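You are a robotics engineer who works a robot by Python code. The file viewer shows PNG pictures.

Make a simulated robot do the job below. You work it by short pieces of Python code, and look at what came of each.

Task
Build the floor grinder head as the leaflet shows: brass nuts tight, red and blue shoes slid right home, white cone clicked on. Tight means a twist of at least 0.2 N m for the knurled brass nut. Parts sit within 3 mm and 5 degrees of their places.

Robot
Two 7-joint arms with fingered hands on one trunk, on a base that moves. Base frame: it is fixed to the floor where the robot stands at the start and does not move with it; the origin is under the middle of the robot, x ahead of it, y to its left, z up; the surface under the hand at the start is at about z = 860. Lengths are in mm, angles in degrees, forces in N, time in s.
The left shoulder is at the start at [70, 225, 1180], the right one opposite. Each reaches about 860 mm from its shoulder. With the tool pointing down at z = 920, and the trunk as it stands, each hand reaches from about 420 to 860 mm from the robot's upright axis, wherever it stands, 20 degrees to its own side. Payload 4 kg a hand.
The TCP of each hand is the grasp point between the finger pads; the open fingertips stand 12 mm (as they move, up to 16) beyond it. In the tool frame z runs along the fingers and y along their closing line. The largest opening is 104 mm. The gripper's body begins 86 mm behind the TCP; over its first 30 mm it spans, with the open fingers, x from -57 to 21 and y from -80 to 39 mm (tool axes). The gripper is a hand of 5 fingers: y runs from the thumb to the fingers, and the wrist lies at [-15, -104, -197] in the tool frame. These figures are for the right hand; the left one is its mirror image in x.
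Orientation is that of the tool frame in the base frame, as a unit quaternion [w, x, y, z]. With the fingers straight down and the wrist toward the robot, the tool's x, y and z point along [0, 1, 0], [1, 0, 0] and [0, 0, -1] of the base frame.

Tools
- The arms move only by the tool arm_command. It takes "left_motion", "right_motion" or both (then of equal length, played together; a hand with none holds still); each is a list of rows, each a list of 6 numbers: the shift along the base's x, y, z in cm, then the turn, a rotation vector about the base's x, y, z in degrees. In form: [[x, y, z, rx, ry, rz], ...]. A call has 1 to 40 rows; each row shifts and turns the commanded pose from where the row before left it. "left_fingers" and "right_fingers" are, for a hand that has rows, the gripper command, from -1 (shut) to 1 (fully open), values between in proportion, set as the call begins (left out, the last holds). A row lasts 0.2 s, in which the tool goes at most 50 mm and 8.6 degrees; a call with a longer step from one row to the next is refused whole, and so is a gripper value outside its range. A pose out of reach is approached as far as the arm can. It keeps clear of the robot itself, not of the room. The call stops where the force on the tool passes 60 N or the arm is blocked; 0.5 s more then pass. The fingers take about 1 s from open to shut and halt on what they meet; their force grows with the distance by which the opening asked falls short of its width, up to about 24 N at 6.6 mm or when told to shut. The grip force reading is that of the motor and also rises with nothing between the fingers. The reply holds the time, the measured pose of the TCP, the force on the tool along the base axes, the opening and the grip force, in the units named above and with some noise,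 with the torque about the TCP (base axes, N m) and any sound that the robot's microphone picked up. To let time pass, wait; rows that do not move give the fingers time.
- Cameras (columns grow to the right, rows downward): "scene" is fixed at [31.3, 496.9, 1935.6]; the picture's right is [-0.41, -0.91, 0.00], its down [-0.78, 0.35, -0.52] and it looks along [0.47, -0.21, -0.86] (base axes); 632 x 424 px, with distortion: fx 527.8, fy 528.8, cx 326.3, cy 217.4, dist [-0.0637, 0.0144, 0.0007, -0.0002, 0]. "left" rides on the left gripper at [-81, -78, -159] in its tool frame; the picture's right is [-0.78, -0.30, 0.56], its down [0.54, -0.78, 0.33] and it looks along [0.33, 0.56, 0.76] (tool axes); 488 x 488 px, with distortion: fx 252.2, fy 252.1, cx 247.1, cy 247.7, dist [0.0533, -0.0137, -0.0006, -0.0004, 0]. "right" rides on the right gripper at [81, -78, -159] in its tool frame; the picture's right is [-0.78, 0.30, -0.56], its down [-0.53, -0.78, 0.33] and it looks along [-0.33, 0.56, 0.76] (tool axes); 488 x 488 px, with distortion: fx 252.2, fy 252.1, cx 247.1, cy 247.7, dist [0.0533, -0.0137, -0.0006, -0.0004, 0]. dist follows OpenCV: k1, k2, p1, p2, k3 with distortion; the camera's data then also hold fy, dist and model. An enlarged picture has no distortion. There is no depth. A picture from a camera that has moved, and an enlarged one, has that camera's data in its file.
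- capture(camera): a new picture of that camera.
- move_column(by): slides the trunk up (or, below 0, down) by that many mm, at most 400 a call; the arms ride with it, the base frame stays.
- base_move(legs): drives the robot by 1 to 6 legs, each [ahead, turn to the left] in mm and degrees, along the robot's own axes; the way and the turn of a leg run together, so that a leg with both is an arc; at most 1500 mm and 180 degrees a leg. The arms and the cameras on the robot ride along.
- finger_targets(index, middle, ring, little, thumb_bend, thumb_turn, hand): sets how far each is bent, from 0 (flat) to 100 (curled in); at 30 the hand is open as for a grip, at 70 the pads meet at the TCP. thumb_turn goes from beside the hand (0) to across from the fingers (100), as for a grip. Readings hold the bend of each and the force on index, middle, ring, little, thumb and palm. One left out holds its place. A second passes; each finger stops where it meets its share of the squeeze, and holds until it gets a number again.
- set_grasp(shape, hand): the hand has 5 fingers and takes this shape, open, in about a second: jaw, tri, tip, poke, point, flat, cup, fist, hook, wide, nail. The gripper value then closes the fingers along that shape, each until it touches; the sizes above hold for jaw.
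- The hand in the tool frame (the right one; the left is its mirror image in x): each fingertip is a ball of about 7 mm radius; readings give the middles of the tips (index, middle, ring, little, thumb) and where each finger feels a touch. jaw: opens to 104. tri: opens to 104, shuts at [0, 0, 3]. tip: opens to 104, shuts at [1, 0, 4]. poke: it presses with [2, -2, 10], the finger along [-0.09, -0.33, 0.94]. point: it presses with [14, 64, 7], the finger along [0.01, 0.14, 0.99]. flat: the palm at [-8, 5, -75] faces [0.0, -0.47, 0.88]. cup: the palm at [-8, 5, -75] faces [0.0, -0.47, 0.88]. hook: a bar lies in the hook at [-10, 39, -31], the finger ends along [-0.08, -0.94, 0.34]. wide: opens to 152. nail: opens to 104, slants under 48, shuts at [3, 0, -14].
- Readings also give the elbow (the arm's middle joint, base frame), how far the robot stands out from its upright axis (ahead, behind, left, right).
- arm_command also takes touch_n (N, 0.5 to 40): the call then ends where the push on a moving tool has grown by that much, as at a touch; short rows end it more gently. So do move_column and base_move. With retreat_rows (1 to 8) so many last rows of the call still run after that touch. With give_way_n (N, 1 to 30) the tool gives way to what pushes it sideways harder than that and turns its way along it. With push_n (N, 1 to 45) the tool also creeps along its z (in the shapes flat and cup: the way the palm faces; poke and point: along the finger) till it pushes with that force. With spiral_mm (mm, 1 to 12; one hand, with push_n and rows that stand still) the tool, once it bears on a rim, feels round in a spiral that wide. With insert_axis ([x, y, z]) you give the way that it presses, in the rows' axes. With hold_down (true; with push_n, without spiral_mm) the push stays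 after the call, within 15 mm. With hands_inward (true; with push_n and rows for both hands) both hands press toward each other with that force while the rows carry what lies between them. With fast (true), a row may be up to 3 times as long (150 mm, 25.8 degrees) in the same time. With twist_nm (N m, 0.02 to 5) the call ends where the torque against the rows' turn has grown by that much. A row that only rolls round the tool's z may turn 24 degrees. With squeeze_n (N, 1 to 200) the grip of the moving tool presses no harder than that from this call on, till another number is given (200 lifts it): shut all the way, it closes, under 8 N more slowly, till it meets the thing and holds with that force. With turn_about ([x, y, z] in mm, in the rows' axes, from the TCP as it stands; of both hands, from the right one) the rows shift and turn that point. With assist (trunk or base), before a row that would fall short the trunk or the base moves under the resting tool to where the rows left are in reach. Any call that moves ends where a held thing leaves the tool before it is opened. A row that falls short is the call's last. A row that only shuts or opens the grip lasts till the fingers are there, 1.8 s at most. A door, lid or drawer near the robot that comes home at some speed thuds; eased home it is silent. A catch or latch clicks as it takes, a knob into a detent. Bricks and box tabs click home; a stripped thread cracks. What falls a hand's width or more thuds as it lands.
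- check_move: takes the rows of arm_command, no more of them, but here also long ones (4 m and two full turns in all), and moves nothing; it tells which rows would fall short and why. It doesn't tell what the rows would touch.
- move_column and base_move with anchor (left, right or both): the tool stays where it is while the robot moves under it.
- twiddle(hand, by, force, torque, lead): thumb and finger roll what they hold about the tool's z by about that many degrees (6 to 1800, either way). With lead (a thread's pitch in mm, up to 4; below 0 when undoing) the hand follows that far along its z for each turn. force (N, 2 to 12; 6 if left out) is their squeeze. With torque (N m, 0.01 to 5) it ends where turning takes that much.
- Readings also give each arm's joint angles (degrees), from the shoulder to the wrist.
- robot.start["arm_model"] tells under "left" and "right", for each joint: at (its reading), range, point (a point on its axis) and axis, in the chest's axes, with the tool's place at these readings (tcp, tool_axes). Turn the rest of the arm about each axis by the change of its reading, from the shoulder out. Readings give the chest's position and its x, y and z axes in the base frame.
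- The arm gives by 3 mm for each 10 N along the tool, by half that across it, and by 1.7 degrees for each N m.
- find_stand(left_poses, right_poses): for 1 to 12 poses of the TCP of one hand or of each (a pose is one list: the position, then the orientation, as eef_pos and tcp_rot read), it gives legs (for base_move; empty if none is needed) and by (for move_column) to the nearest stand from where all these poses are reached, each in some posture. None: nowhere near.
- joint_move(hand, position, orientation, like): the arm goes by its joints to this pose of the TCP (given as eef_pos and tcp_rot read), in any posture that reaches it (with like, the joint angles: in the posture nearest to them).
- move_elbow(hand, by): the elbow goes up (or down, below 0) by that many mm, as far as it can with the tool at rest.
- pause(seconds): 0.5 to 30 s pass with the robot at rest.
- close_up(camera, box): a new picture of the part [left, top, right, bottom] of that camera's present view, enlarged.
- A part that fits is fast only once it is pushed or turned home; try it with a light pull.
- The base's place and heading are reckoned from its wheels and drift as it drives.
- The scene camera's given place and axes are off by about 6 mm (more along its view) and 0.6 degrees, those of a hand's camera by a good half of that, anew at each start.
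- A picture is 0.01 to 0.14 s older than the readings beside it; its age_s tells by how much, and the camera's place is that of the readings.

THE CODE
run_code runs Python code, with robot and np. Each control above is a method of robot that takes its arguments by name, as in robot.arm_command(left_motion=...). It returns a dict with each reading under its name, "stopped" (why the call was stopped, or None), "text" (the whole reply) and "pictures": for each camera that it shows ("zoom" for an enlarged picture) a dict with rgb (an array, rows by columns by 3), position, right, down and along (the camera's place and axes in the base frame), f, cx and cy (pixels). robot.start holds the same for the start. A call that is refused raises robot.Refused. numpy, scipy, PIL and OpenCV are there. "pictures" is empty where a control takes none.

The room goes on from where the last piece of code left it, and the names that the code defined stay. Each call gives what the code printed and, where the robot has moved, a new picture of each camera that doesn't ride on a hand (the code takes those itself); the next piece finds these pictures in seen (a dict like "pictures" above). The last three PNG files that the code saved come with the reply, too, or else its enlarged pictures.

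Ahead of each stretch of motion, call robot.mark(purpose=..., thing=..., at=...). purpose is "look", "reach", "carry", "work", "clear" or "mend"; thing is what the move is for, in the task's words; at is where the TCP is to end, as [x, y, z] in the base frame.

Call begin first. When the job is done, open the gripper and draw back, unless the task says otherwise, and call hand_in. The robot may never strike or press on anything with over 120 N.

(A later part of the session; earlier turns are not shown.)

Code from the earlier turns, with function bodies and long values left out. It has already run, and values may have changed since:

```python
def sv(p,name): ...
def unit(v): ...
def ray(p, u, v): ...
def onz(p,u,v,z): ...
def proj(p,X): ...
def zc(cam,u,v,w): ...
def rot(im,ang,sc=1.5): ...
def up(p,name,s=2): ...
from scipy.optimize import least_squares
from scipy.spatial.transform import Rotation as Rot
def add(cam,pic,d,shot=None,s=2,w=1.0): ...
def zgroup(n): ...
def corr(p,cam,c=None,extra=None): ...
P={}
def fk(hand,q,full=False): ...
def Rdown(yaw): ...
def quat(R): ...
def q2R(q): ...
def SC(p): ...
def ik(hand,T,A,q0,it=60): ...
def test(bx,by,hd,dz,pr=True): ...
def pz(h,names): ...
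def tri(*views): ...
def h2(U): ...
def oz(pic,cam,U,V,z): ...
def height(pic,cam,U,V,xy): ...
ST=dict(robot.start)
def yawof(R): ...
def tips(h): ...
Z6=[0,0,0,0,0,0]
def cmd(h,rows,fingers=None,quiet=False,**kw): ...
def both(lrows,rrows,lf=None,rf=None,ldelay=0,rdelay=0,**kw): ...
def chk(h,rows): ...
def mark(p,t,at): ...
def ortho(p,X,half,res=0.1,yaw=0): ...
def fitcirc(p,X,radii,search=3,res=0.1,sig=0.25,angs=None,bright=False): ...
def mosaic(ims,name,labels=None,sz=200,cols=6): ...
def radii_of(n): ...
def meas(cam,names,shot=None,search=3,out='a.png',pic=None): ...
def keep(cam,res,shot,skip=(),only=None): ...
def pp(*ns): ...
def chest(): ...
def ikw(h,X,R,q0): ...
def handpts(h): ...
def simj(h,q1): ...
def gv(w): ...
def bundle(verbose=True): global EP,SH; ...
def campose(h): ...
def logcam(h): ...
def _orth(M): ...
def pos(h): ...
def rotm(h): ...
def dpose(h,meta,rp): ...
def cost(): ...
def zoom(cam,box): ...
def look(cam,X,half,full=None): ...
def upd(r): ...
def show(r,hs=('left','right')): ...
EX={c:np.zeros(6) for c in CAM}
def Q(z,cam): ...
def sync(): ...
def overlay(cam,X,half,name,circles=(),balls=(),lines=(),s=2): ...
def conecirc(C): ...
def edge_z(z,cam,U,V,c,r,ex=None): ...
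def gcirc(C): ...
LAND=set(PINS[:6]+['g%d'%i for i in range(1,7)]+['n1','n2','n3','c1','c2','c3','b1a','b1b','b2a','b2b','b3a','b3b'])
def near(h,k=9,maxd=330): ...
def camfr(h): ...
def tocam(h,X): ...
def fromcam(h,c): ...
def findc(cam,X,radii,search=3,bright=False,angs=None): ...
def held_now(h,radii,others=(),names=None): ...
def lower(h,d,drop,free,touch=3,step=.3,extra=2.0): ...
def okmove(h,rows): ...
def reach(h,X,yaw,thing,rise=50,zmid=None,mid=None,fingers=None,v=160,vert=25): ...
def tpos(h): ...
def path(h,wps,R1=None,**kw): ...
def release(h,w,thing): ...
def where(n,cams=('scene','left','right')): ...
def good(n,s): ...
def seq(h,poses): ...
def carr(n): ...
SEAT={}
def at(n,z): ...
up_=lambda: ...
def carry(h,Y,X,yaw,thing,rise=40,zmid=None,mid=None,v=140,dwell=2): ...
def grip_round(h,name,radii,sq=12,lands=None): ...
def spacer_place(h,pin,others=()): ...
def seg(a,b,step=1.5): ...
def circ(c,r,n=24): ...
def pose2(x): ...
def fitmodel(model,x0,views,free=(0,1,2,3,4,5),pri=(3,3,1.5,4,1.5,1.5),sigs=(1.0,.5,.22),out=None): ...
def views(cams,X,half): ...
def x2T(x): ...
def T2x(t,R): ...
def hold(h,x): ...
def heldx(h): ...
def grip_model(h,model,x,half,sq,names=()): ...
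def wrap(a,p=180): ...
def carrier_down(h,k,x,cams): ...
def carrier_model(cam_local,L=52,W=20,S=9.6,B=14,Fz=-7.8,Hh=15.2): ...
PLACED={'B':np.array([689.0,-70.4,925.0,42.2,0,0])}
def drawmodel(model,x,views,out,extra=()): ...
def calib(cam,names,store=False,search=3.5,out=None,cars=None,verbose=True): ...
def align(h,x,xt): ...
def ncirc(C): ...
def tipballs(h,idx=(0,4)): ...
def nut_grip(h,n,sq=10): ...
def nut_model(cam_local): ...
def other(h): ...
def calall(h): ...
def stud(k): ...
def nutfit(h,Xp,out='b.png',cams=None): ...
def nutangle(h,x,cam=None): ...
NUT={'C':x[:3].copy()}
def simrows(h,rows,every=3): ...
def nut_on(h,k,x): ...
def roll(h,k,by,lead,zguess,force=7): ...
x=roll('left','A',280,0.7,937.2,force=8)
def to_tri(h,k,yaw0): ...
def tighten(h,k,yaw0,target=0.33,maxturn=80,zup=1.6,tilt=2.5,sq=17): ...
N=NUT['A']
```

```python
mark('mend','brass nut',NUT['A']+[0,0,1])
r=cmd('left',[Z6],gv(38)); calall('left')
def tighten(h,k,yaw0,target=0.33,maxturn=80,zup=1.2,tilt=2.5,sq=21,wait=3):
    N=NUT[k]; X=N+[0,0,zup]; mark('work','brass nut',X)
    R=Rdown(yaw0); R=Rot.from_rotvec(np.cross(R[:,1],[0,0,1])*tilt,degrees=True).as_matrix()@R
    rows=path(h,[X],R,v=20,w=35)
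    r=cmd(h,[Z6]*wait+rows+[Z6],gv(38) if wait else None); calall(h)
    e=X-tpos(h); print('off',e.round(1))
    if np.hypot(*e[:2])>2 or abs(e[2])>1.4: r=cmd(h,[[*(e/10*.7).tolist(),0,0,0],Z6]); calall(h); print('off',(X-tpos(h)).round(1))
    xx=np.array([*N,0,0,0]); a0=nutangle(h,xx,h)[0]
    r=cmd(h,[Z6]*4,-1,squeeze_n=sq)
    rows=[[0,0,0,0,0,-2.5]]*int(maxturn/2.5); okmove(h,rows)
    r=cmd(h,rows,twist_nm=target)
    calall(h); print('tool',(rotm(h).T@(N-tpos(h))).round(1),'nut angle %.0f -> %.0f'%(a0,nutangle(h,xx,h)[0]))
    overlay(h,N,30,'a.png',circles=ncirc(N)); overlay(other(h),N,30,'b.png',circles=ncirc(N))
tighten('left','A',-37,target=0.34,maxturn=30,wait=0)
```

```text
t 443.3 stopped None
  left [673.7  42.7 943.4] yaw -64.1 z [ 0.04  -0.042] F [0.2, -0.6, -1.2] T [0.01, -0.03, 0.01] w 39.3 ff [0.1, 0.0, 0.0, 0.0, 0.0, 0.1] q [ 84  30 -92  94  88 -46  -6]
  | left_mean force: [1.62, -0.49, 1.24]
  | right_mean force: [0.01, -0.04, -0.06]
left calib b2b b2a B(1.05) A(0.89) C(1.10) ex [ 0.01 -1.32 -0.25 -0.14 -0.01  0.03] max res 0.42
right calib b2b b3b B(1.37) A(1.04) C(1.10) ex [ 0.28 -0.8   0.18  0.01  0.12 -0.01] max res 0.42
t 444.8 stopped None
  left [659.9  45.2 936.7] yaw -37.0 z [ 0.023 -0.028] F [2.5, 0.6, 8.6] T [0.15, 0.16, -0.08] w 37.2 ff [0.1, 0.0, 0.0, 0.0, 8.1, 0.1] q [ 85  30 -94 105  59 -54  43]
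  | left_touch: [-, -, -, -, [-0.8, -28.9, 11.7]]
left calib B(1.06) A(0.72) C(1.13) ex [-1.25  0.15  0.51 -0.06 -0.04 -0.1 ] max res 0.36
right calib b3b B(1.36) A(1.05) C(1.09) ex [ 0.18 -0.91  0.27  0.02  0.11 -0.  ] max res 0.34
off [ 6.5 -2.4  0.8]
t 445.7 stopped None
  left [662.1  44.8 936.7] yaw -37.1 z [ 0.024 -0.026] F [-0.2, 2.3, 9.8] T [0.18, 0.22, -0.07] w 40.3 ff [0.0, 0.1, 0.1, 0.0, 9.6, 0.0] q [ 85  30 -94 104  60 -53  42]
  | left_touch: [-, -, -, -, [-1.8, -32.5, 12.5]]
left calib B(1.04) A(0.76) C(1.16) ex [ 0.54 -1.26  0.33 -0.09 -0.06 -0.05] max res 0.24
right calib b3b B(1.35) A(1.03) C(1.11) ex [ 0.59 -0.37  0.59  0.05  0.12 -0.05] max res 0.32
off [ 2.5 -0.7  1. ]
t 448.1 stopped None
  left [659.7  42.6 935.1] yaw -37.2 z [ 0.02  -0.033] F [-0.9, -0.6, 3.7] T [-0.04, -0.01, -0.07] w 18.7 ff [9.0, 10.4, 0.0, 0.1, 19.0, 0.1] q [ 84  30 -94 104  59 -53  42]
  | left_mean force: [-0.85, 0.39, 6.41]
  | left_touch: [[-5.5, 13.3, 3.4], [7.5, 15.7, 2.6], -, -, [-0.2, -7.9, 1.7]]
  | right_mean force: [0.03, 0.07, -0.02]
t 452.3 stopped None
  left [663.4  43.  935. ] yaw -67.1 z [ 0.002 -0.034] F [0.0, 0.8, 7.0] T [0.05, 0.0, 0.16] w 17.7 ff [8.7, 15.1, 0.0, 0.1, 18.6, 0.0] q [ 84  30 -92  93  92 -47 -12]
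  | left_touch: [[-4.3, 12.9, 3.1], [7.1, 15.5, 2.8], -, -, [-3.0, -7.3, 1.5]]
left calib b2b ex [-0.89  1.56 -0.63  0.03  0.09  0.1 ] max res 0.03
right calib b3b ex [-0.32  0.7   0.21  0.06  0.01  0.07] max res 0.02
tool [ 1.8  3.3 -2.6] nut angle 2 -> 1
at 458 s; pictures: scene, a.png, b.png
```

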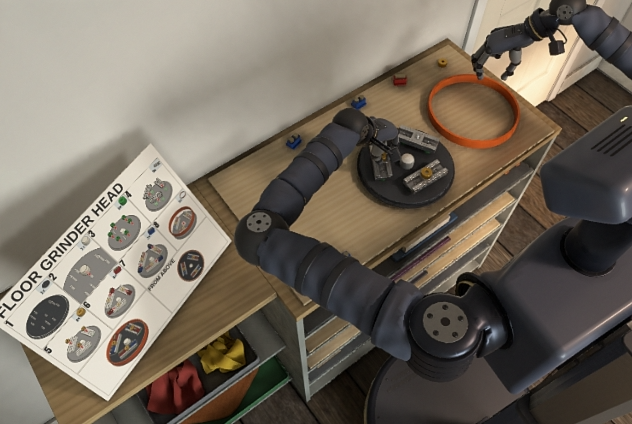

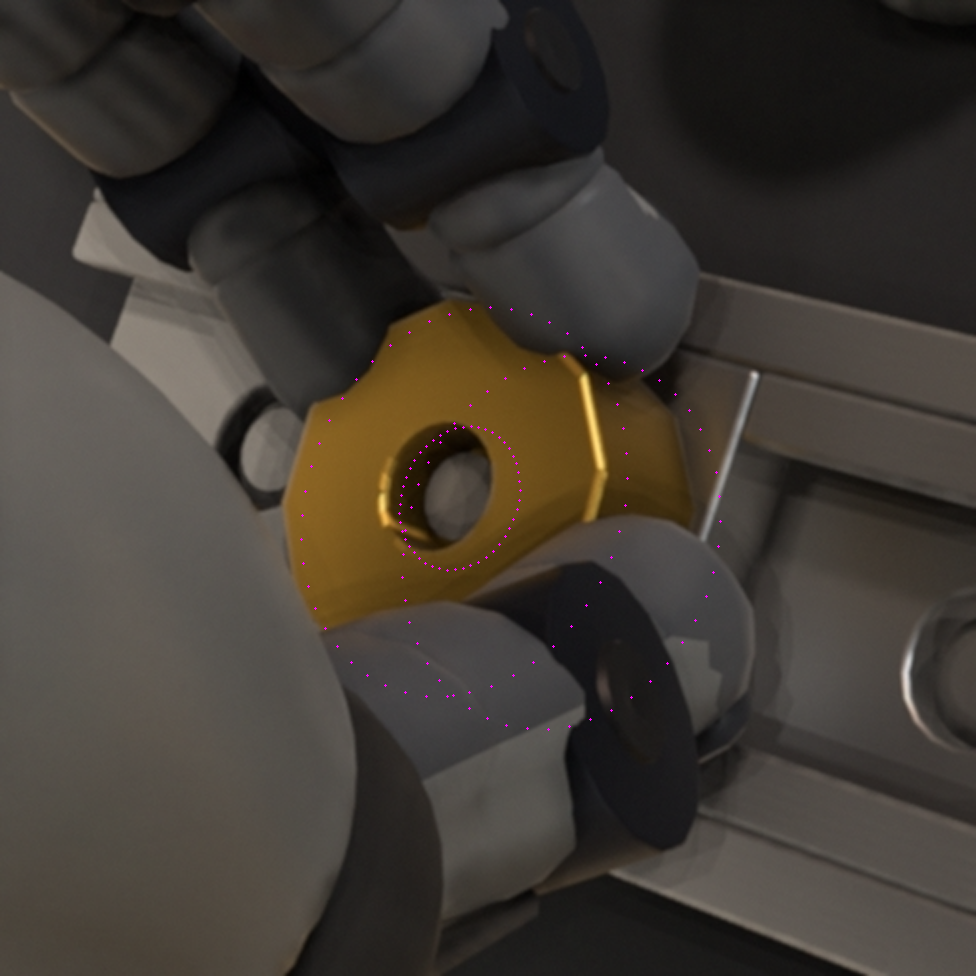

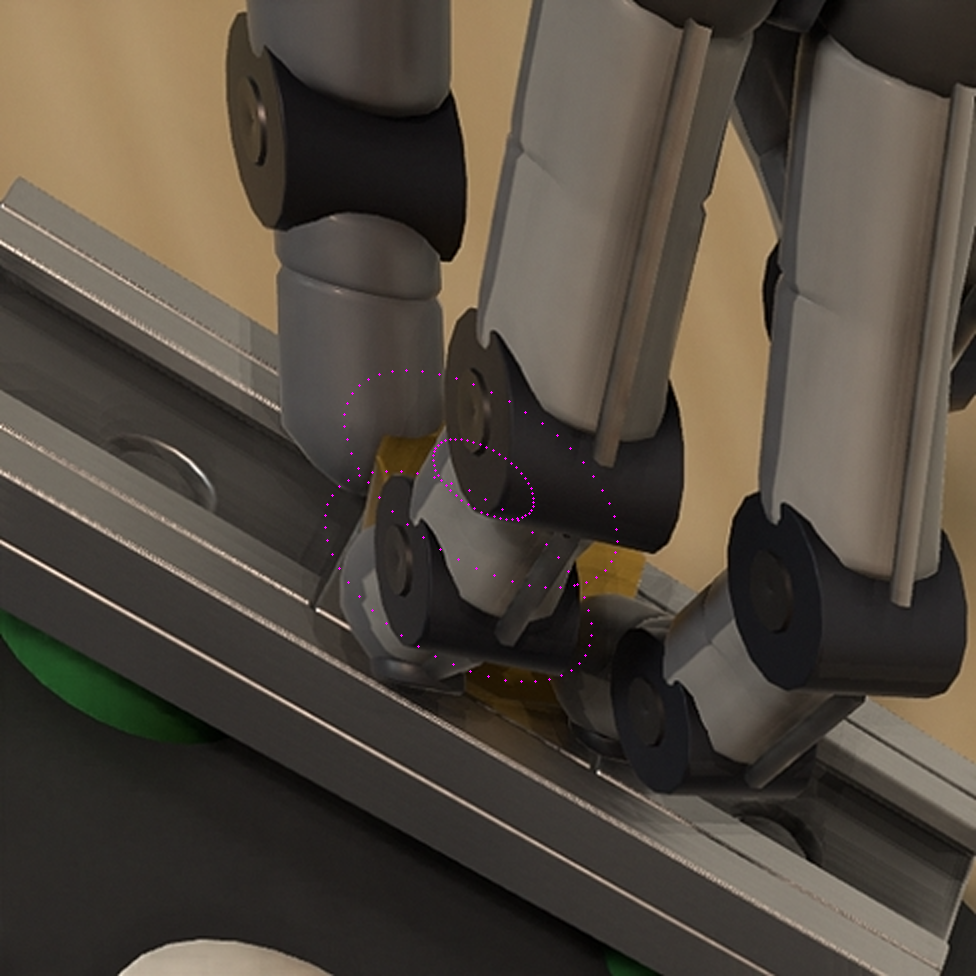

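```python
print(LAND); print({k:np.round(v,1).tolist() for k,v in P.items()}); print(EX)
overlay('scene',np.array([645,-21,910.]),160,'a.png'); overlay('right',np.array([645,-21,910.]),150,'b.png'); overlay('left',np.array([660,20,920.]),70,'c.png')
```

```text
{'b3a', 'b1b', 'b1a', 'b2b', 'b2a', 'b3b', 'n3'}
{'b1a': [478.3, 239.2, 894.1], 'b1b': [482.5, 221.8, 894.1], 'b2a': [832.3, 207.8, 894.1], 'b2b': [841.2, 192.2, 894.1], 'b3a': [885.8, -3.1, 894.1], 'b3b': [890.3, -20.5, 894.1], 'c1': [699.2, 356.2, 885.0], 'c1a': [754.6, 361.1, 885.0], 'c1b': [743.4, 323.0, 885.0], 'c1c': [643.3, 351.1, 885.0], 'c1d': [654.4, 389.5, 885.0], 'c2': [796.2, 279.5, 885.0], 'c2a': [851.4, 286.6, 885.0], 'c2b': [842.0, 248.4, 885.0], 'c2c': [740.7, 271.9, 885.0], 'c2d': [750.2, 310.3, 885.0], 'c3': [678.1, 213.4, 885.0], 'c3a': [722.5, 246.8, 885.0], 'c3b': [667.1, 159.0, 885.0], 'c3c': [633.9, 179.7, 885.0], 'c3d': [688.8, 267.6, 885.0], 'cone': [574.6, 247.0, 895.3], 'g1': [790.7, 402.9, 883.4], 'g2': [766.8, 189.1, 883.4], 'g3': [558.9, 172.2, 883.4], 'g4': [487.3, 137.6, 883.4], 'g5': [816.0, -61.6, 883.4], 'g6': [898.8, -257.9, 883.4], 'n1': [467.3, 278.3, 881.4], 'n2': [554.1, 118.5, 881.4], 'n3': [929.6, -302.0, 881.4], 'pA1': [695.7, 32.3, 915.2], 'pA2': [634.5, 51.8, 915.2], 'pB1': [713.2, -48.4, 915.2], 'pB2': [665.6, -91.5, 915.2], 'pC1': [587.1, -66.4, 915.2], 'pC2': [573.4, -3.7, 915.2], 'pc': [644.9, -21.0, 907.9], 'r1a': [531.4, 328.6, 894.1], 'r1b': [521.2, 302.8, 894.1], 'r1c': [513.2, 305.6, 894.1], 'r1d': [522.9, 331.6, 894.1], 'r2a': [803.6, 104.3, 894.1], 'r2b': [795.4, 77.7, 894.1], 'r2c': [787.3, 80.3, 894.1], 'r2d': [794.8, 106.9, 894.1], 'r3a': [927.0, -142.7, 894.1], 'r3b': [917.4, -168.8, 894.1], 'r3c': [910.0, -166.2, 894.1], 'r3d': [918.8, -140.1, 894.1],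 'sA': [664.5, 42.2, 933.9], 'sB': [689.1, -69.7, 933.9], 'sC': [580.1, -34.7, 933.9], 'k_l2i': [597.6, 222.0, 941.5], 'k_l2m': [608.0, 236.0, 941.1], 'k_l2t': [548.6, 266.9, 941.5]}
{'scene': array([0., 0., 0., 0., 0., 0.]), 'left': array([-0.88676363,  1.56445277, -0.62834294,  0.03114291,  0.09112953,  0.10119589]), 'right': array([-0.31802805,  0.69640487,  0.20743304,  0.06416587,  0.0076141 ,  0.07409784])}
at 458 s; pictures: a.png, b.png, c.png
```

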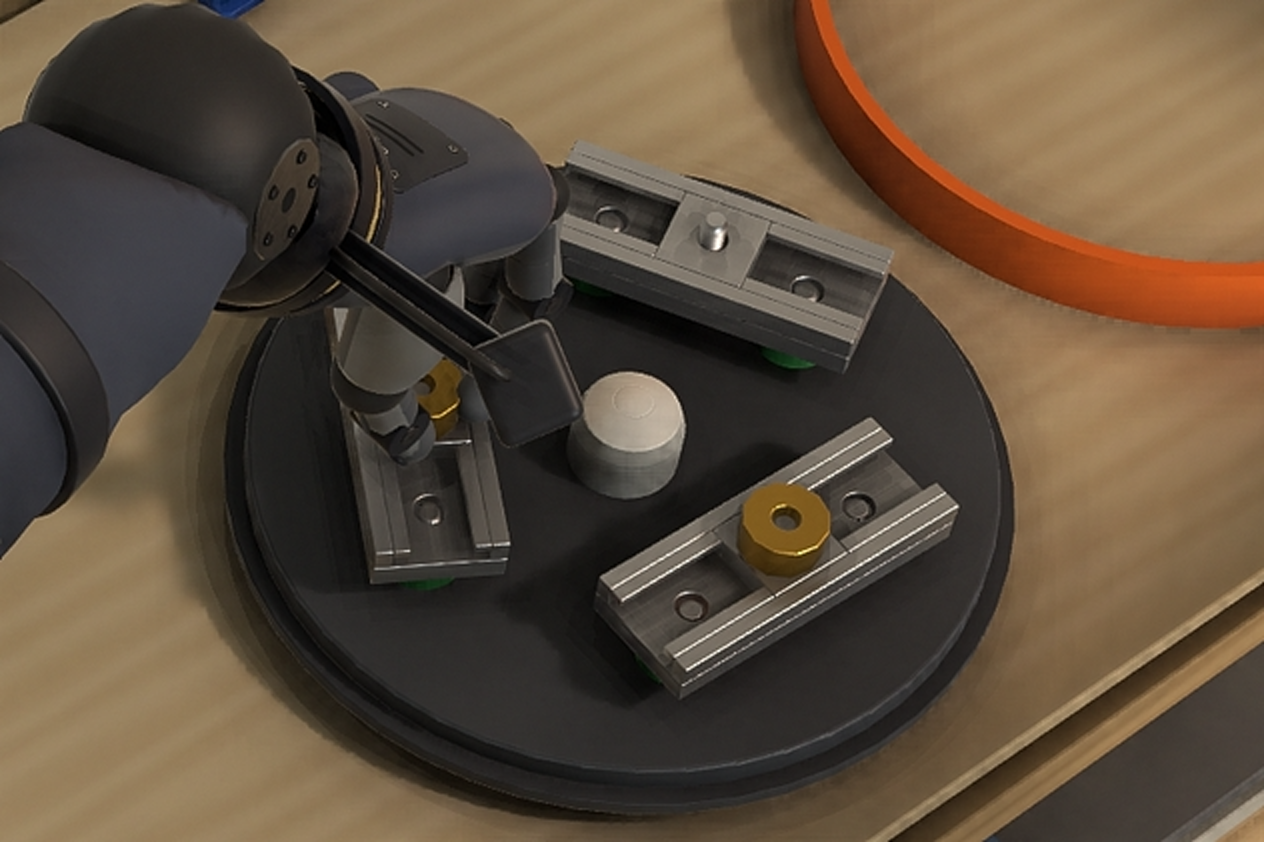

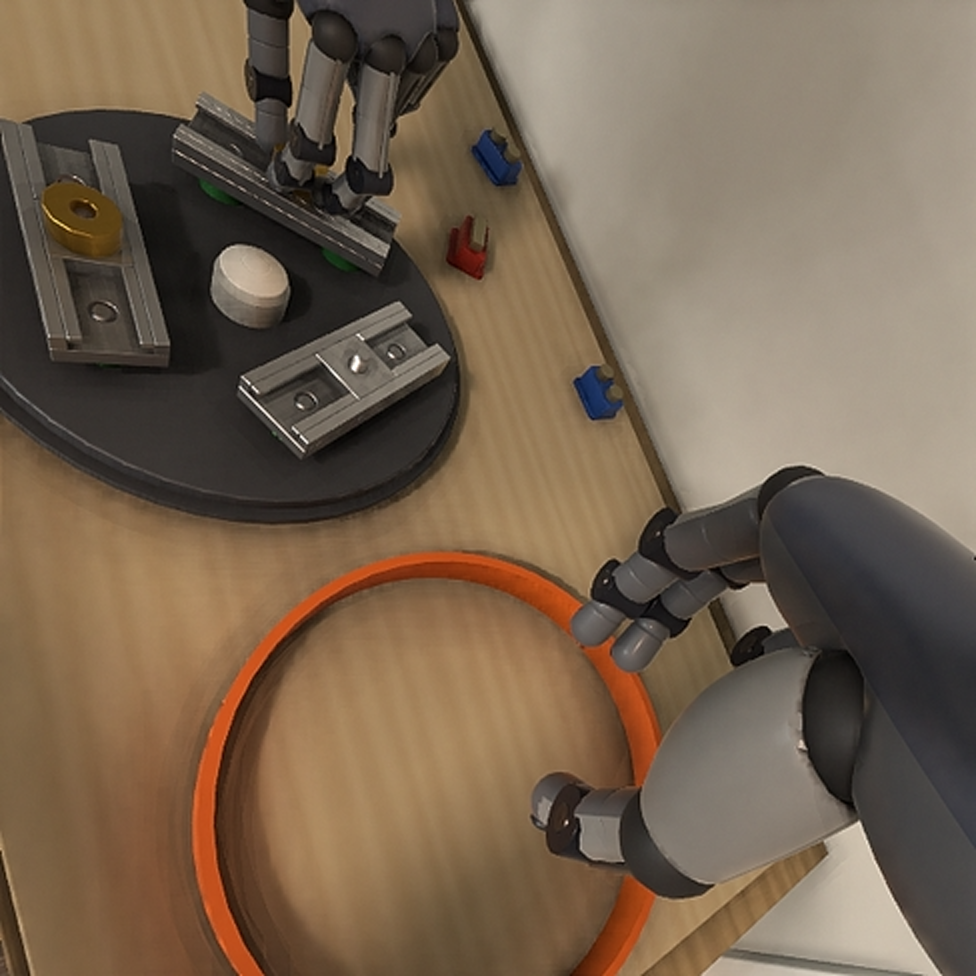

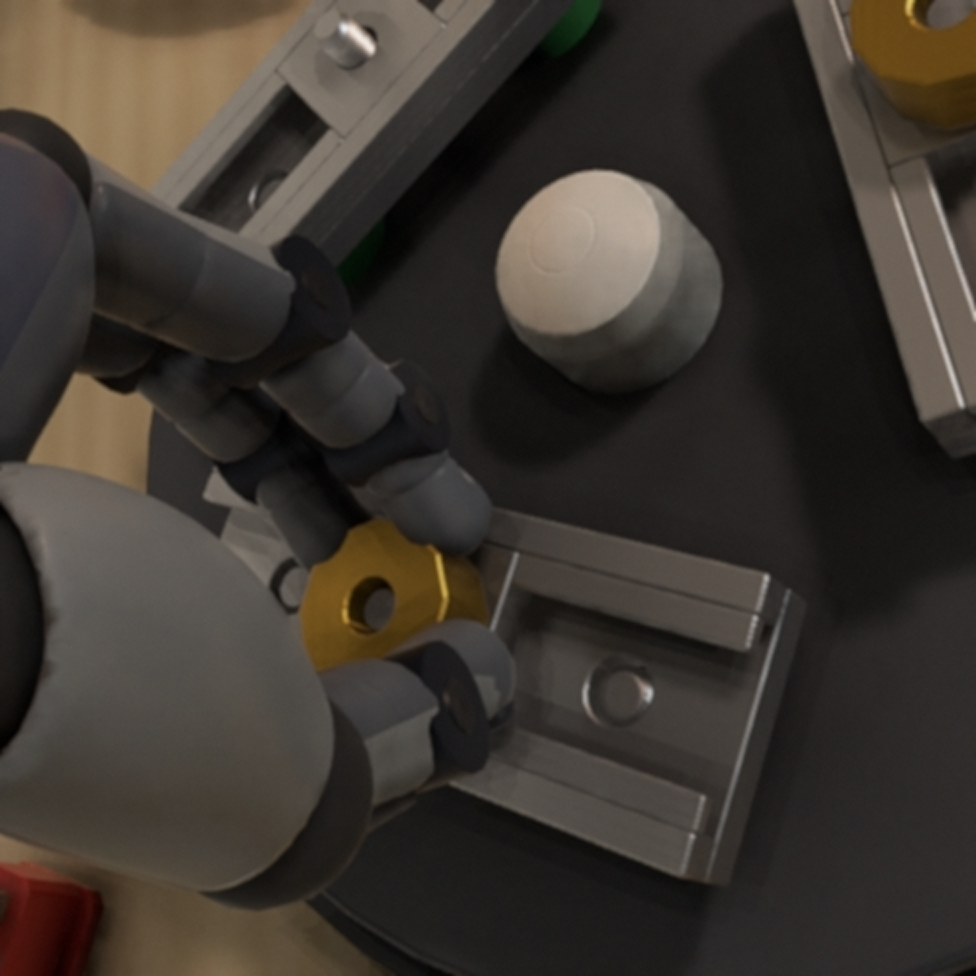

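```python
PLACED0={k:v.copy() for k,v in PLACED.items()}; PC0=np.array([644.9,-21.0])
def discpose(x0,d):
    c,s=np.cos(np.radians(d[2])),np.sin(np.radians(d[2])); x=np.array(x0,float).copy()
    x[:2]=PC0+np.array([[c,-s],[s,c]])@(x[:2]-PC0)+d[:2]
    if len(x)>3: x[3]+=d[2]
    return x
calib('right',[n for n in LAND if n[0] in 'nb'],cars=[])
for k in 'BC':
    for cam in ('scene','right'):
        V=views([cam],PLACED0[k][:3],70); best=None
        for dy in (-6,-3,0,3):
            for dx_,dy_ in ((0,0),(3,0),(-3,0),(0,3),(0,-3)):
                x,s=fitmodel(carrier_model,discpose(PLACED0[k],np.array([dx_,dy_,dy])),V,free=(0,1,3),sigs=(1.2,.5,.22),pri=(8,8,1,5,1,1))
                if best is None or s>best[1]: best=(x,s)
        print(k,cam,best[0].round(2),round(best[1],2),(best[0]-PLACED0[k]).round(2))
        drawmodel(carrier_model,best[0],V,'%s%s.png'%(k,cam))
```

```text
right calib  ex [0. 0. 0. 0. 0. 0.] max res 0.00
B scene [686.61 -72.03 924.87  39.78   0.     0.  ] 1.18 [-2.44 -1.65  0.   -2.48  0.    0.  ]
B right [687.96 -74.19 924.87  39.9    0.     0.  ] 1.34 [-1.09 -3.81  0.   -2.36  0.    0.  ]
C scene [579.49 -32.39 925.1  -80.58   0.     0.  ] 1.37 [-0.96  2.47  0.   -2.88  0.    0.  ]
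C right [581.34 -35.4  925.1  -80.5    0.     0.  ] 1.15 [ 0.89 -0.54  0.   -2.8   0.    0.  ]
at 458 s; pictures: Bright.png, Cscene.png, Cright.png
```

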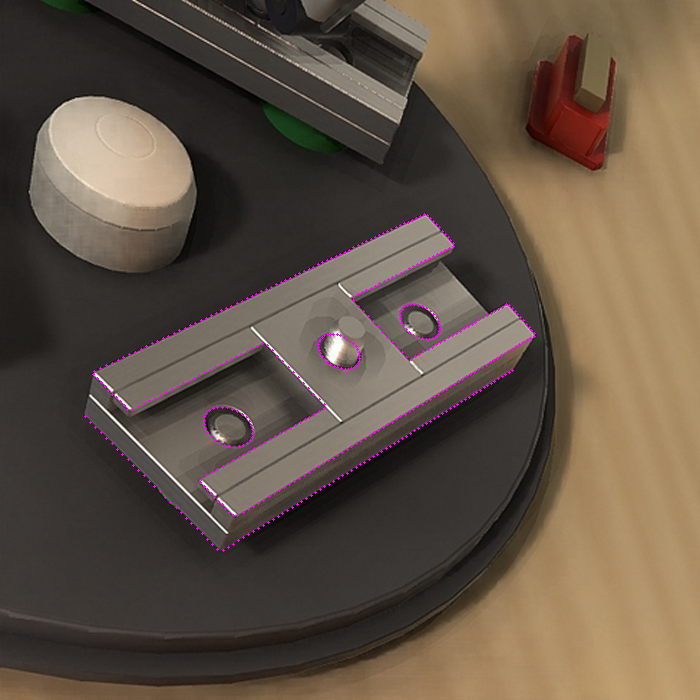

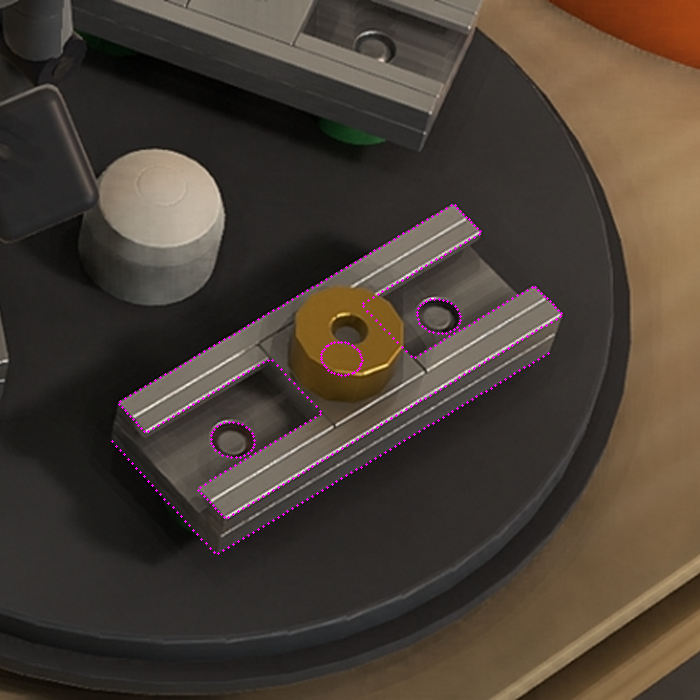

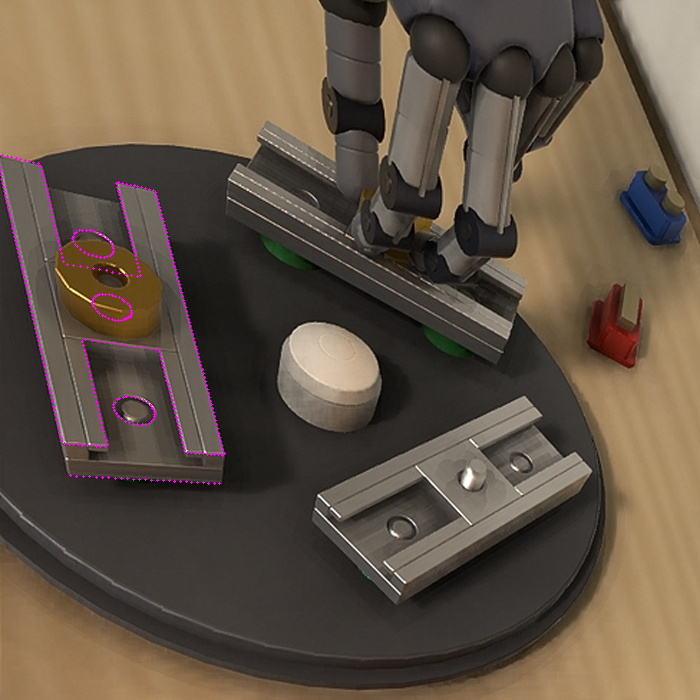

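```python
SEAT0={k:(v[0].copy(),v[1]) for k,v in SEAT.items()}; NUT0={k:v.copy() for k,v in NUT.items()}
PD0={n:P[n].copy() for n in ['sA','sB','sC','pc','pA1','pA2','pB1','pB2','pC1','pC2']}
DD=np.zeros(3)
def setdisc(d):
    global DD
    DD=np.array(d,float)
    for k in PLACED0: PLACED[k]=discpose(PLACED0[k],DD)
    for k in SEAT0: SEAT[k]=(discpose(SEAT0[k][0],DD),SEAT0[k][1]+DD[2])
    for k in NUT0: NUT[k]=discpose(NUT0[k],DD)
    for n in PD0: P[n]=discpose(PD0[n],DD)
def fitdisc(cam='scene',ks='ABC',apply=False,wide=False):
    M={}
    for k in ks:
        V=views([cam],PLACED[k][:3],62)
        if not V: continue
        best=None
        for dy in ((-4,-2,0,2,4) if wide else (0,)):
            x,s=fitmodel(carrier_model,discpose(PLACED0[k],DD+[0,0,dy]),V,free=(0,1,3),sigs=(1.2,.5,.22),pri=(8,8,1,5,1,1))
            if best is None or s>best[1]: best=(x,s)
        print(' ',k,cam,(best[0]-PLACED[k])[[0,1,3]].round(2),'score %.2f'%best[1])
        if best[1]>.8: M[k]=best[0]
    if not M: return None
    s=least_squares(lambda d:np.concatenate([(discpose(PLACED0[k],d)-x)[[0,1,3]] for k,x in M.items()]),DD)
    print('disc',s.x.round(2),'was',DD.round(2))
    if apply: setdisc(s.x)
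    return s.x
setdisc([0,0,-2.6]); fitdisc('scene','BC',True)
print(NUT)
mark('mend','brass nut',pos('left'))
r=cmd('left',[Z6,Z6],gv(42))
fitdisc('scene','BC')
calall('left'); print('nut in tool',(rotm('left').T@(NUT['A']-tpos('left'))).round(1), tpos('left').round(1))
overlay('left',NUT['A'],40,'a.png',circles=ncirc(NUT['A']),balls=tipballs('left'))
```

```text
B scene [-0.14  0.3   0.11] score 1.18
  C scene [-0.44 -0.48 -0.25] score 1.36
disc [-0.38 -0.06 -2.43] was [ 0.   0.  -2.6]
{'C': array([579.56615642, -31.63993915, 936.96399735]), 'A': array([667.57200955,  41.56709533, 936.9       ])}
t 461.0 stopped None
  left [661.8  42.9 935.7] yaw -66.7 z [ 0.001 -0.032] F [-0.8, 0.1, 1.0] T [-0.04, 0.02, -0.05] w 44.8 ff [0.0, 1.5, 0.1, 0.0, 0.4, 0.0] q [ 84  30 -92  93  91 -47 -10]
  | left_mean force: [0.03, -0.45, 2.45]
  | left_touch: [-, [12.1, 26.8, 12.0], -, -, -]
  | right_mean force: [-0.17, 0.1, 0.06]
  B scene [-0.49  0.17 -0.43] score 1.16
  C scene [-0.43  0.43 -0.74] score 1.37
disc [-0.64  0.17 -2.79] was [-0.38 -0.06 -2.43]
left calib B(0.93) A(0.78) C(1.12) ex [-0.54 -1.62 -0.15  0.01  0.08  0.18] max res 0.35
right calib b3b B(1.37) A(1.03) C(1.09) ex [ 1.15  0.01 -0.92  0.02  0.12  0.39] max res 0.86
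nut in tool [ 5.8  2.7 -1.5] [661.2  41.7 935.4]
at 461 s; pictures: scene, a.png
```

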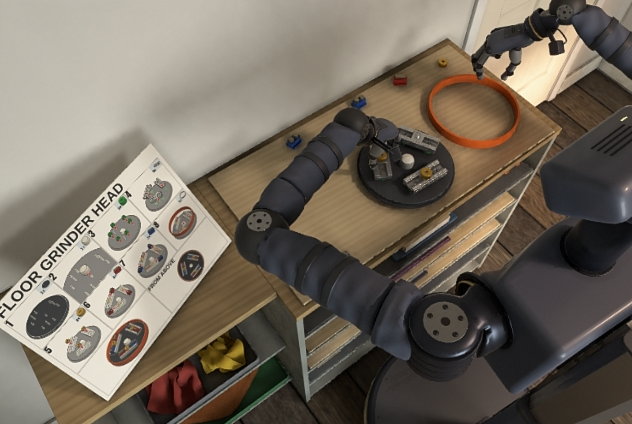

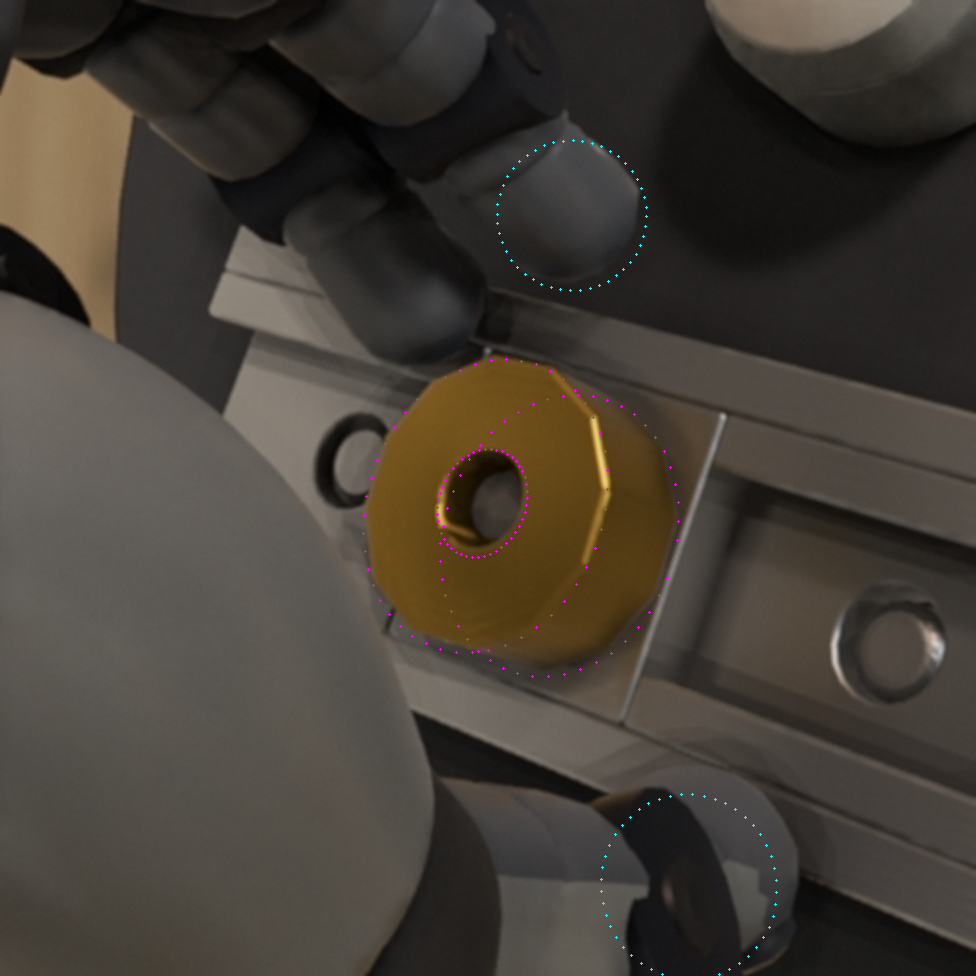

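```python
setdisc([-0.55,0.1,-2.7])
def tri_to(h,k,yaw0,zup=1.8,tilt=2.5,up_=2.0):
    N=NUT[k]; X=N+[0,0,zup]
    R=Rdown(yaw0); R=Rot.from_rotvec(np.cross(R[:,1],[0,0,1])*tilt,degrees=True).as_matrix()@R
    rows=path(h,[(tpos(h)+X)/2*[1,1,0]+[0,0,max(X[2],tpos(h)[2])+up_*0.5],X+[0,0,up_*.4]],R,v=20,w=35)
    okmove(h,rows); r=cmd(h,rows+[Z6]); calall(h)
    print('off',(X-tpos(h)).round(1),'tool',(rotm(h).T@(N-tpos(h))).round(1))
    overlay(h,N,36,'a.png',circles=ncirc(N),balls=tipballs(h))
    return X
calall('left')
mark('mend','brass nut',NUT['A']+[0,0,1.8])
X=tri_to('left','A',-30)
x,s=nutfit('left',NUT['A']); print(x.round(2),s, NUT['A'])
```

```text
left calib B(0.93) A(0.79) C(1.12) ex [-0.51 -1.21 -0.14  0.04  0.04 -0.01] max res 0.33
right calib b3b B(1.36) A(1.04) C(1.11) ex [ 0.12  0.13 -0.7   0.02  0.15  0.17] max res 1.80
t 462.5 stopped stopped in row 5 (left hand): the held thing left the tool; the commanded pose is now the measured one
  left [669.2  48.4 936.3] yaw -45.5 z [ 0.024 -0.023] F [2.4, 3.2, 2.2] T [0.01, -0.03, -0.21] w 41.8 ff [1.3, 0.1, 0.0, 0.1, 4.5, 0.0] q [ 86  30 -95 101  68 -48  28]
  | left_touch: [[-13.0, 28.9, 12.4], -, -, -, [-0.3, -34.3, 12.2]]
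  | stopped in row 5 (left hand): the held thing left the tool; the commanded pose is now the measured one
left calib B(1.09) A(0.78) C(1.17) ex [-1.26 -0.59 -0.17 -0.07 -0.01 -0.03] max res 0.25
right calib b3a b3b B(1.35) A(1.04) C(1.08) ex [ 0.47  1.27 -1.82  0.04  0.06  0.36] max res 1.18
off [-0.3 -5.9  2.6] tool [-4.3  4.1 -0.6]
[667.04  41.39 937.23   0.    -0.51  -0.6 ] 0.8004599412435438 [667.70316395  41.61616743 936.9       ]
at 462 s; pictures: scene, a.png, b.png
```

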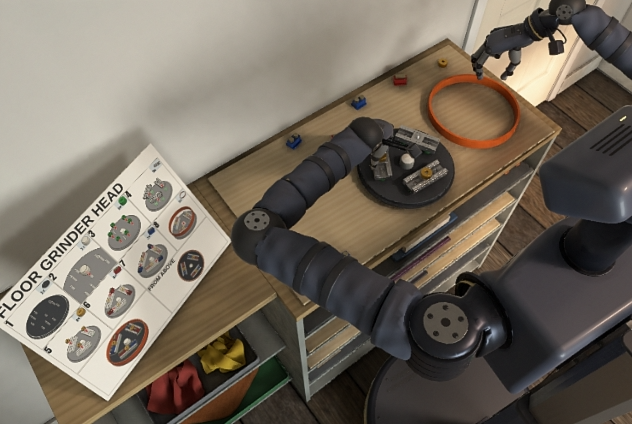

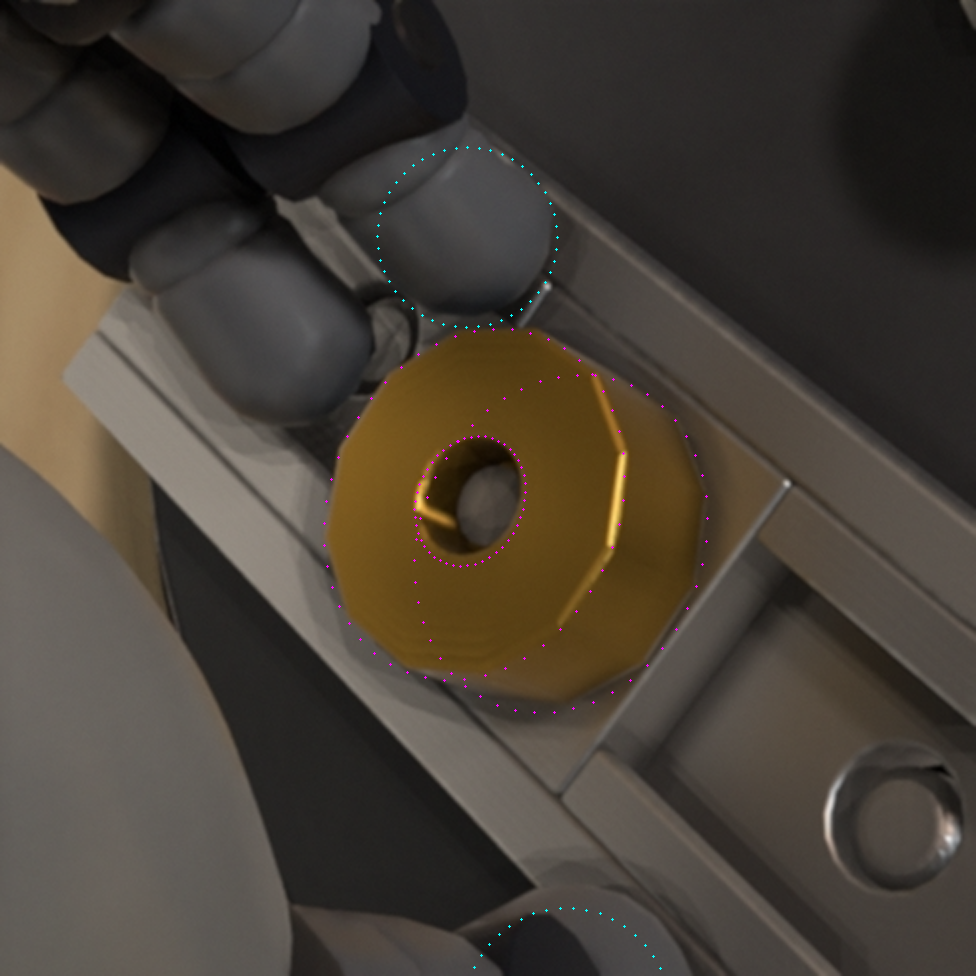

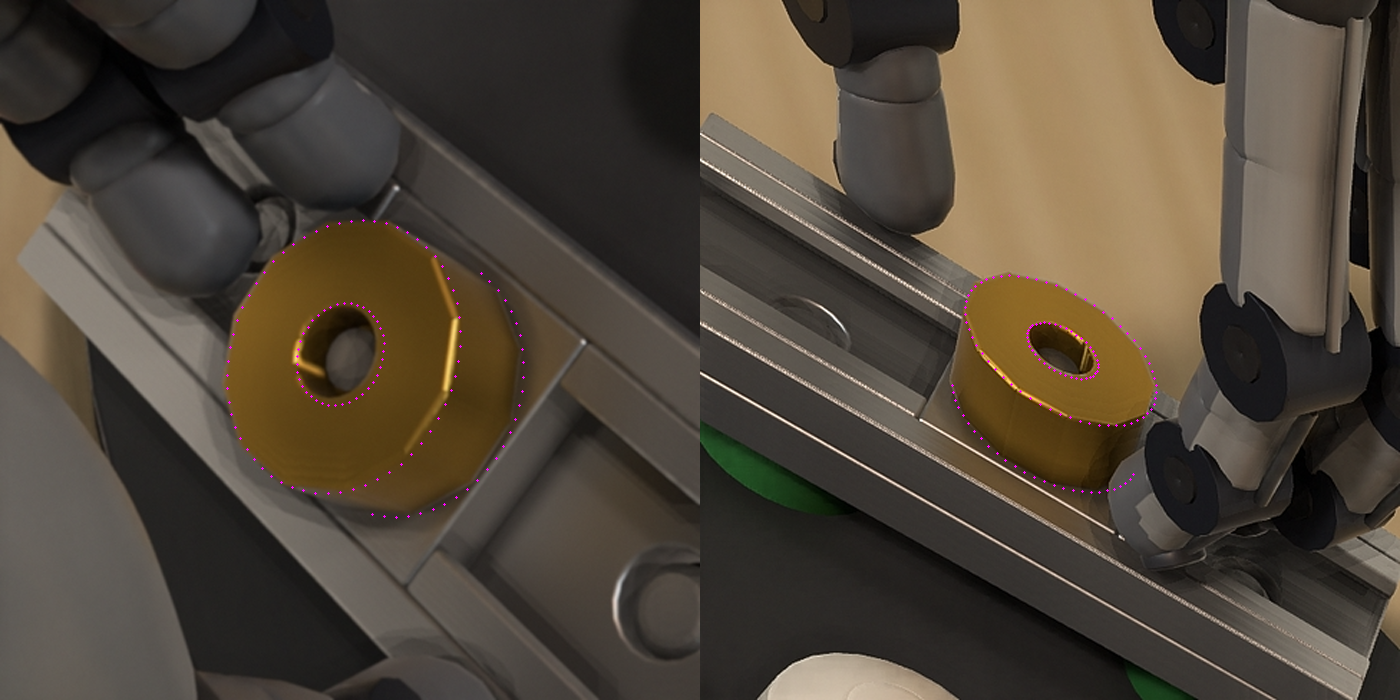

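```python
h='left'; N=NUT['A']; X=N+[0,0,2.2]
R=Rdown(-30); R=Rot.from_rotvec(np.cross(R[:,1],[0,0,1])*2.5,degrees=True).as_matrix()@R
rows=path(h,[tpos(h)+[0,-1,4.5],X+[0,0,2.5]],R,v=14,w=22,rfrac=(.3,1.0)); okmove(h,rows); print(np.round(rows,2))
r=cmd(h,rows+[Z6]); calall(h)
print('off',(X-tpos(h)).round(1),'tool',(rotm(h).T@(N-tpos(h))).round(1))
overlay(h,N,40,'a.png',circles=ncirc(N),balls=tipballs(h))
```

```text
[[ 0.   -0.02  0.24 -0.   -0.    0.  ]
 [-0.   -0.09  0.22 -0.11 -0.13  4.42]
 [-0.01 -0.24  0.07 -0.17 -0.2   6.67]
 [-0.01 -0.25  0.02 -0.11 -0.13  4.39]]
t 463.7 stopped None
  left [666.3  41.6 941.7] yaw -30.2 z [ 0.034 -0.026] F [-0.4, 0.3, 0.8] T [0.04, -0.01, 0.01] w 40.9 ff [0.0, 0.0, 0.1, 0.0, 0.0, 0.0] q [ 85  28 -93 105  54 -58  52]
left calib B(1.02) A(0.80) C(1.19) ex [-0.16 -0.78  0.11 -0.07 -0.03 -0.07] max res 0.26
right calib b3a b3b B(1.33) A(1.03) C(1.06) ex [ 1.59  1.33 -1.46  0.03  0.03  0.31] max res 1.19
off [ 1.5  1.1 -2.7] tool [1.7 0.5 4.9]
at 464 s; pictures: scene, a.png
```

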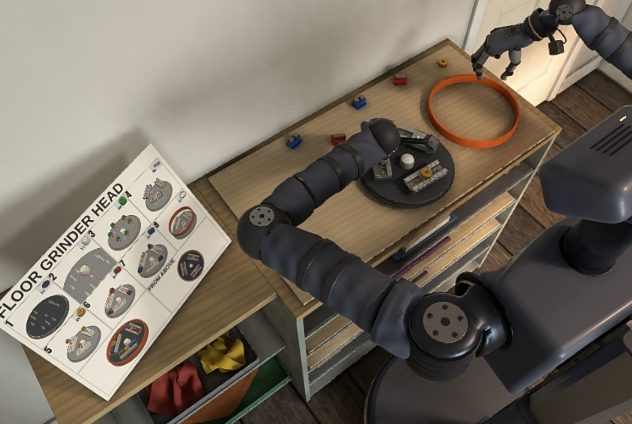

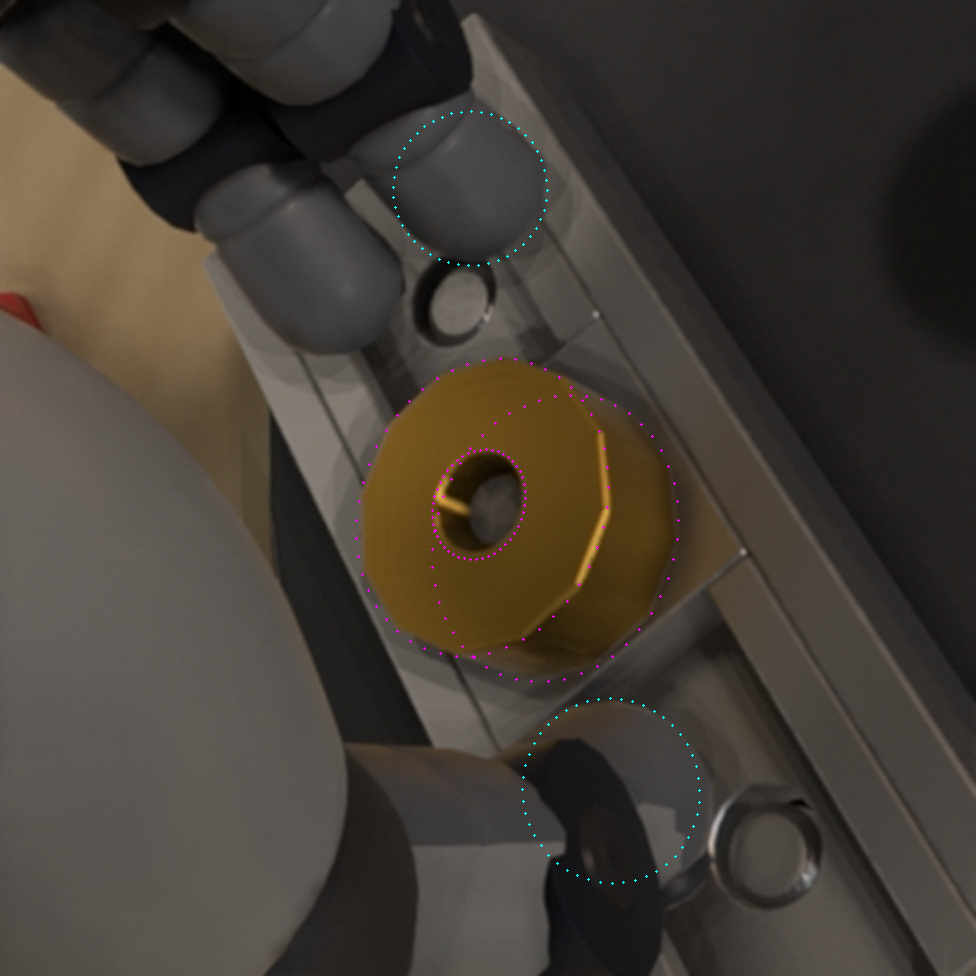

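```python
def twist(h,k,target=.28,maxturn=30,sq=19,zup=1.7,step=2.0):
    N=NUT[k]; X=N+[0,0,zup]
    for i in range(3):
        e=X-tpos(h)
        if np.hypot(*e[:2])<1.3 and abs(e[2])<1.0: break
        r=cmd(h,[[*(e/10*.45).tolist(),0,0,0]]*2+[Z6]); calall(h); print('off',(X-tpos(h)).round(1))
    e=X-tpos(h)
    if np.hypot(*e[:2])>1.8 or abs(e[2])>1.3 or max(ST[h+'_finger forces'])>1: raise Exception('not centred')
    xx=np.array([*N,0,0,0]); a0=nutangle(h,xx,h)[0]
    mark('work','brass nut',X)
    r=cmd(h,[Z6]*4,-1,squeeze_n=sq); T0=np.array(ST[h+'_torque']); F0=np.array(ST[h+'_force'])
    if np.linalg.norm(F0)>7: raise Exception('side load')
    rows=[[0,0,0,0,0,-step]]*int(maxturn/step); okmove(h,rows)
    r=cmd(h,rows,twist_nm=target)
    calall(h); d=N-tpos(h); T=np.array(ST[h+'_torque']); F=np.array(ST[h+'_force'])
    print('tool',(rotm(h).T@d).round(1),'nut angle %.0f -> %.0f'%(a0,nutangle(h,xx,h)[0]),'Tz about the nut %.3f'%(T[2]-np.cross(d/1000,F)[2]))
    overlay(h,N,30,'a.png',circles=ncirc(N)); overlay(other(h),N,30,'b.png',circles=ncirc(N))
twist('left','A')
```

```text
t 464.7 stopped None
  left [667.4  42.5 939.9] yaw -30.3 z [ 0.033 -0.028] F [0.0, -0.2, 0.0] T [0.01, 0.01, -0.02] w 40.9 ff [0.1, 0.0, 0.0, 0.1, 0.0, 0.1] q [ 84  28 -94 104  54 -57  52]
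left calib B(0.98) A(0.77) C(1.17) ex [ 0.2  -0.37 -0.34 -0.03 -0.03 -0.04] max res 0.35
right calib b3b B(1.33) A(1.04) C(1.04) ex [ 1.09  0.5  -0.62  0.03  0.12  0.14] max res 1.59
off [ 0.  -0.3 -1. ]
t 465.4 stopped None
  left [668.1  40.1 937.6] yaw -30.3 z [ 0.034 -0.026] F [-0.2, 0.1, -0.1] T [-0.02, -0.04, -0.02] w 40.9 ff [0.0, 0.0, 0.1, 0.1, 0.1, 0.0] q [ 84  28 -94 104  54 -57  52]
left calib B(1.04) A(0.76) C(1.18) ex [-0.86  0.36  0.26 -0.05 -0.01 -0.02] max res 0.24
right calib b3a b3b B(1.33) A(1.02) C(1.07) ex [ 1.42  1.22 -1.32  0.04  0.02  0.32] max res 1.22
off [0.4 1.3 0.7]
t 466.1 stopped None
  left [667.5  42.1 937.1] yaw -30.2 z [ 0.032 -0.025] F [-0.6, -0.2, -0.3] T [0.02, -0.02, 0.0] w 40.9 ff [0.1, 0.1, 0.1, 0.0, 0.0, 0.0] q [ 84  28 -94 104  54 -57  51]
left calib B(1.00) A(0.78) C(1.17) ex [ 0.6   0.22  0.55 -0.08 -0.09 -0.02] max res 0.34
right calib b3a b3b B(1.34) A(1.04) C(1.05) ex [ 1.46  1.02 -1.32  0.03  0.02  0.32] max res 1.24
off [-0.6 -0.4  0.8]
t 468.7 stopped None
  left [667.3  41.9 936.9] yaw -30.2 z [ 0.032 -0.026] F [1.3, -3.4, -0.3] T [0.0, -0.03, -0.03] w 15.8 ff [12.0, 7.2, 0.0, 0.0, 16.2, 0.0] q [ 84  28 -94 104  54 -57  51]
  | left_mean force: [0.79, -0.72, 0.07]
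  | left_touch: [[-6.5, 11.4, 3.8], [6.1, 9.7, 2.9], -, -, [-0.3, -11.8, 3.1]]
  | right_mean force: [0.03, -0.12, 0.22]
t 472.1 stopped stopped in row 11 (left hand): the torque grew by the amount asked; the commanded pose is now the measured one
  left [669.8  44.  939.1] yaw -50.2 z [ 0.03  -0.033] F [-0.3, -0.2, -0.1] T [0.01, 0.01, 0.27] w 13.7 ff [10.0, 14.5, 0.2, 0.0, 18.5, 0.0] q [ 85  30 -95  99  72 -46  20]
  | left_touch: [[-7.0, 10.9, 4.3], [5.8, 8.8, 7.6], -, -, [-1.8, -12.4, 2.7]]
  | stopped in row 11 (left hand): the torque grew by the amount asked; the commanded pose is now the measured one
left calib B(0.98) A(0.67) C(1.11) ex [-0.34 -0.47 -0.74  0.03 -0.   -0.08] max res 0.46
right calib b3a b3b B(1.34) A(1.10) C(1.06) ex [ 1.57  1.35 -1.57  0.04  0.02  0.32] max res 1.19
tool [-2.5  0.2  1.5] nut angle 22 -> 28 Tz about the nut 0.270
at 472 s; pictures: scene, a.png, b.png
```

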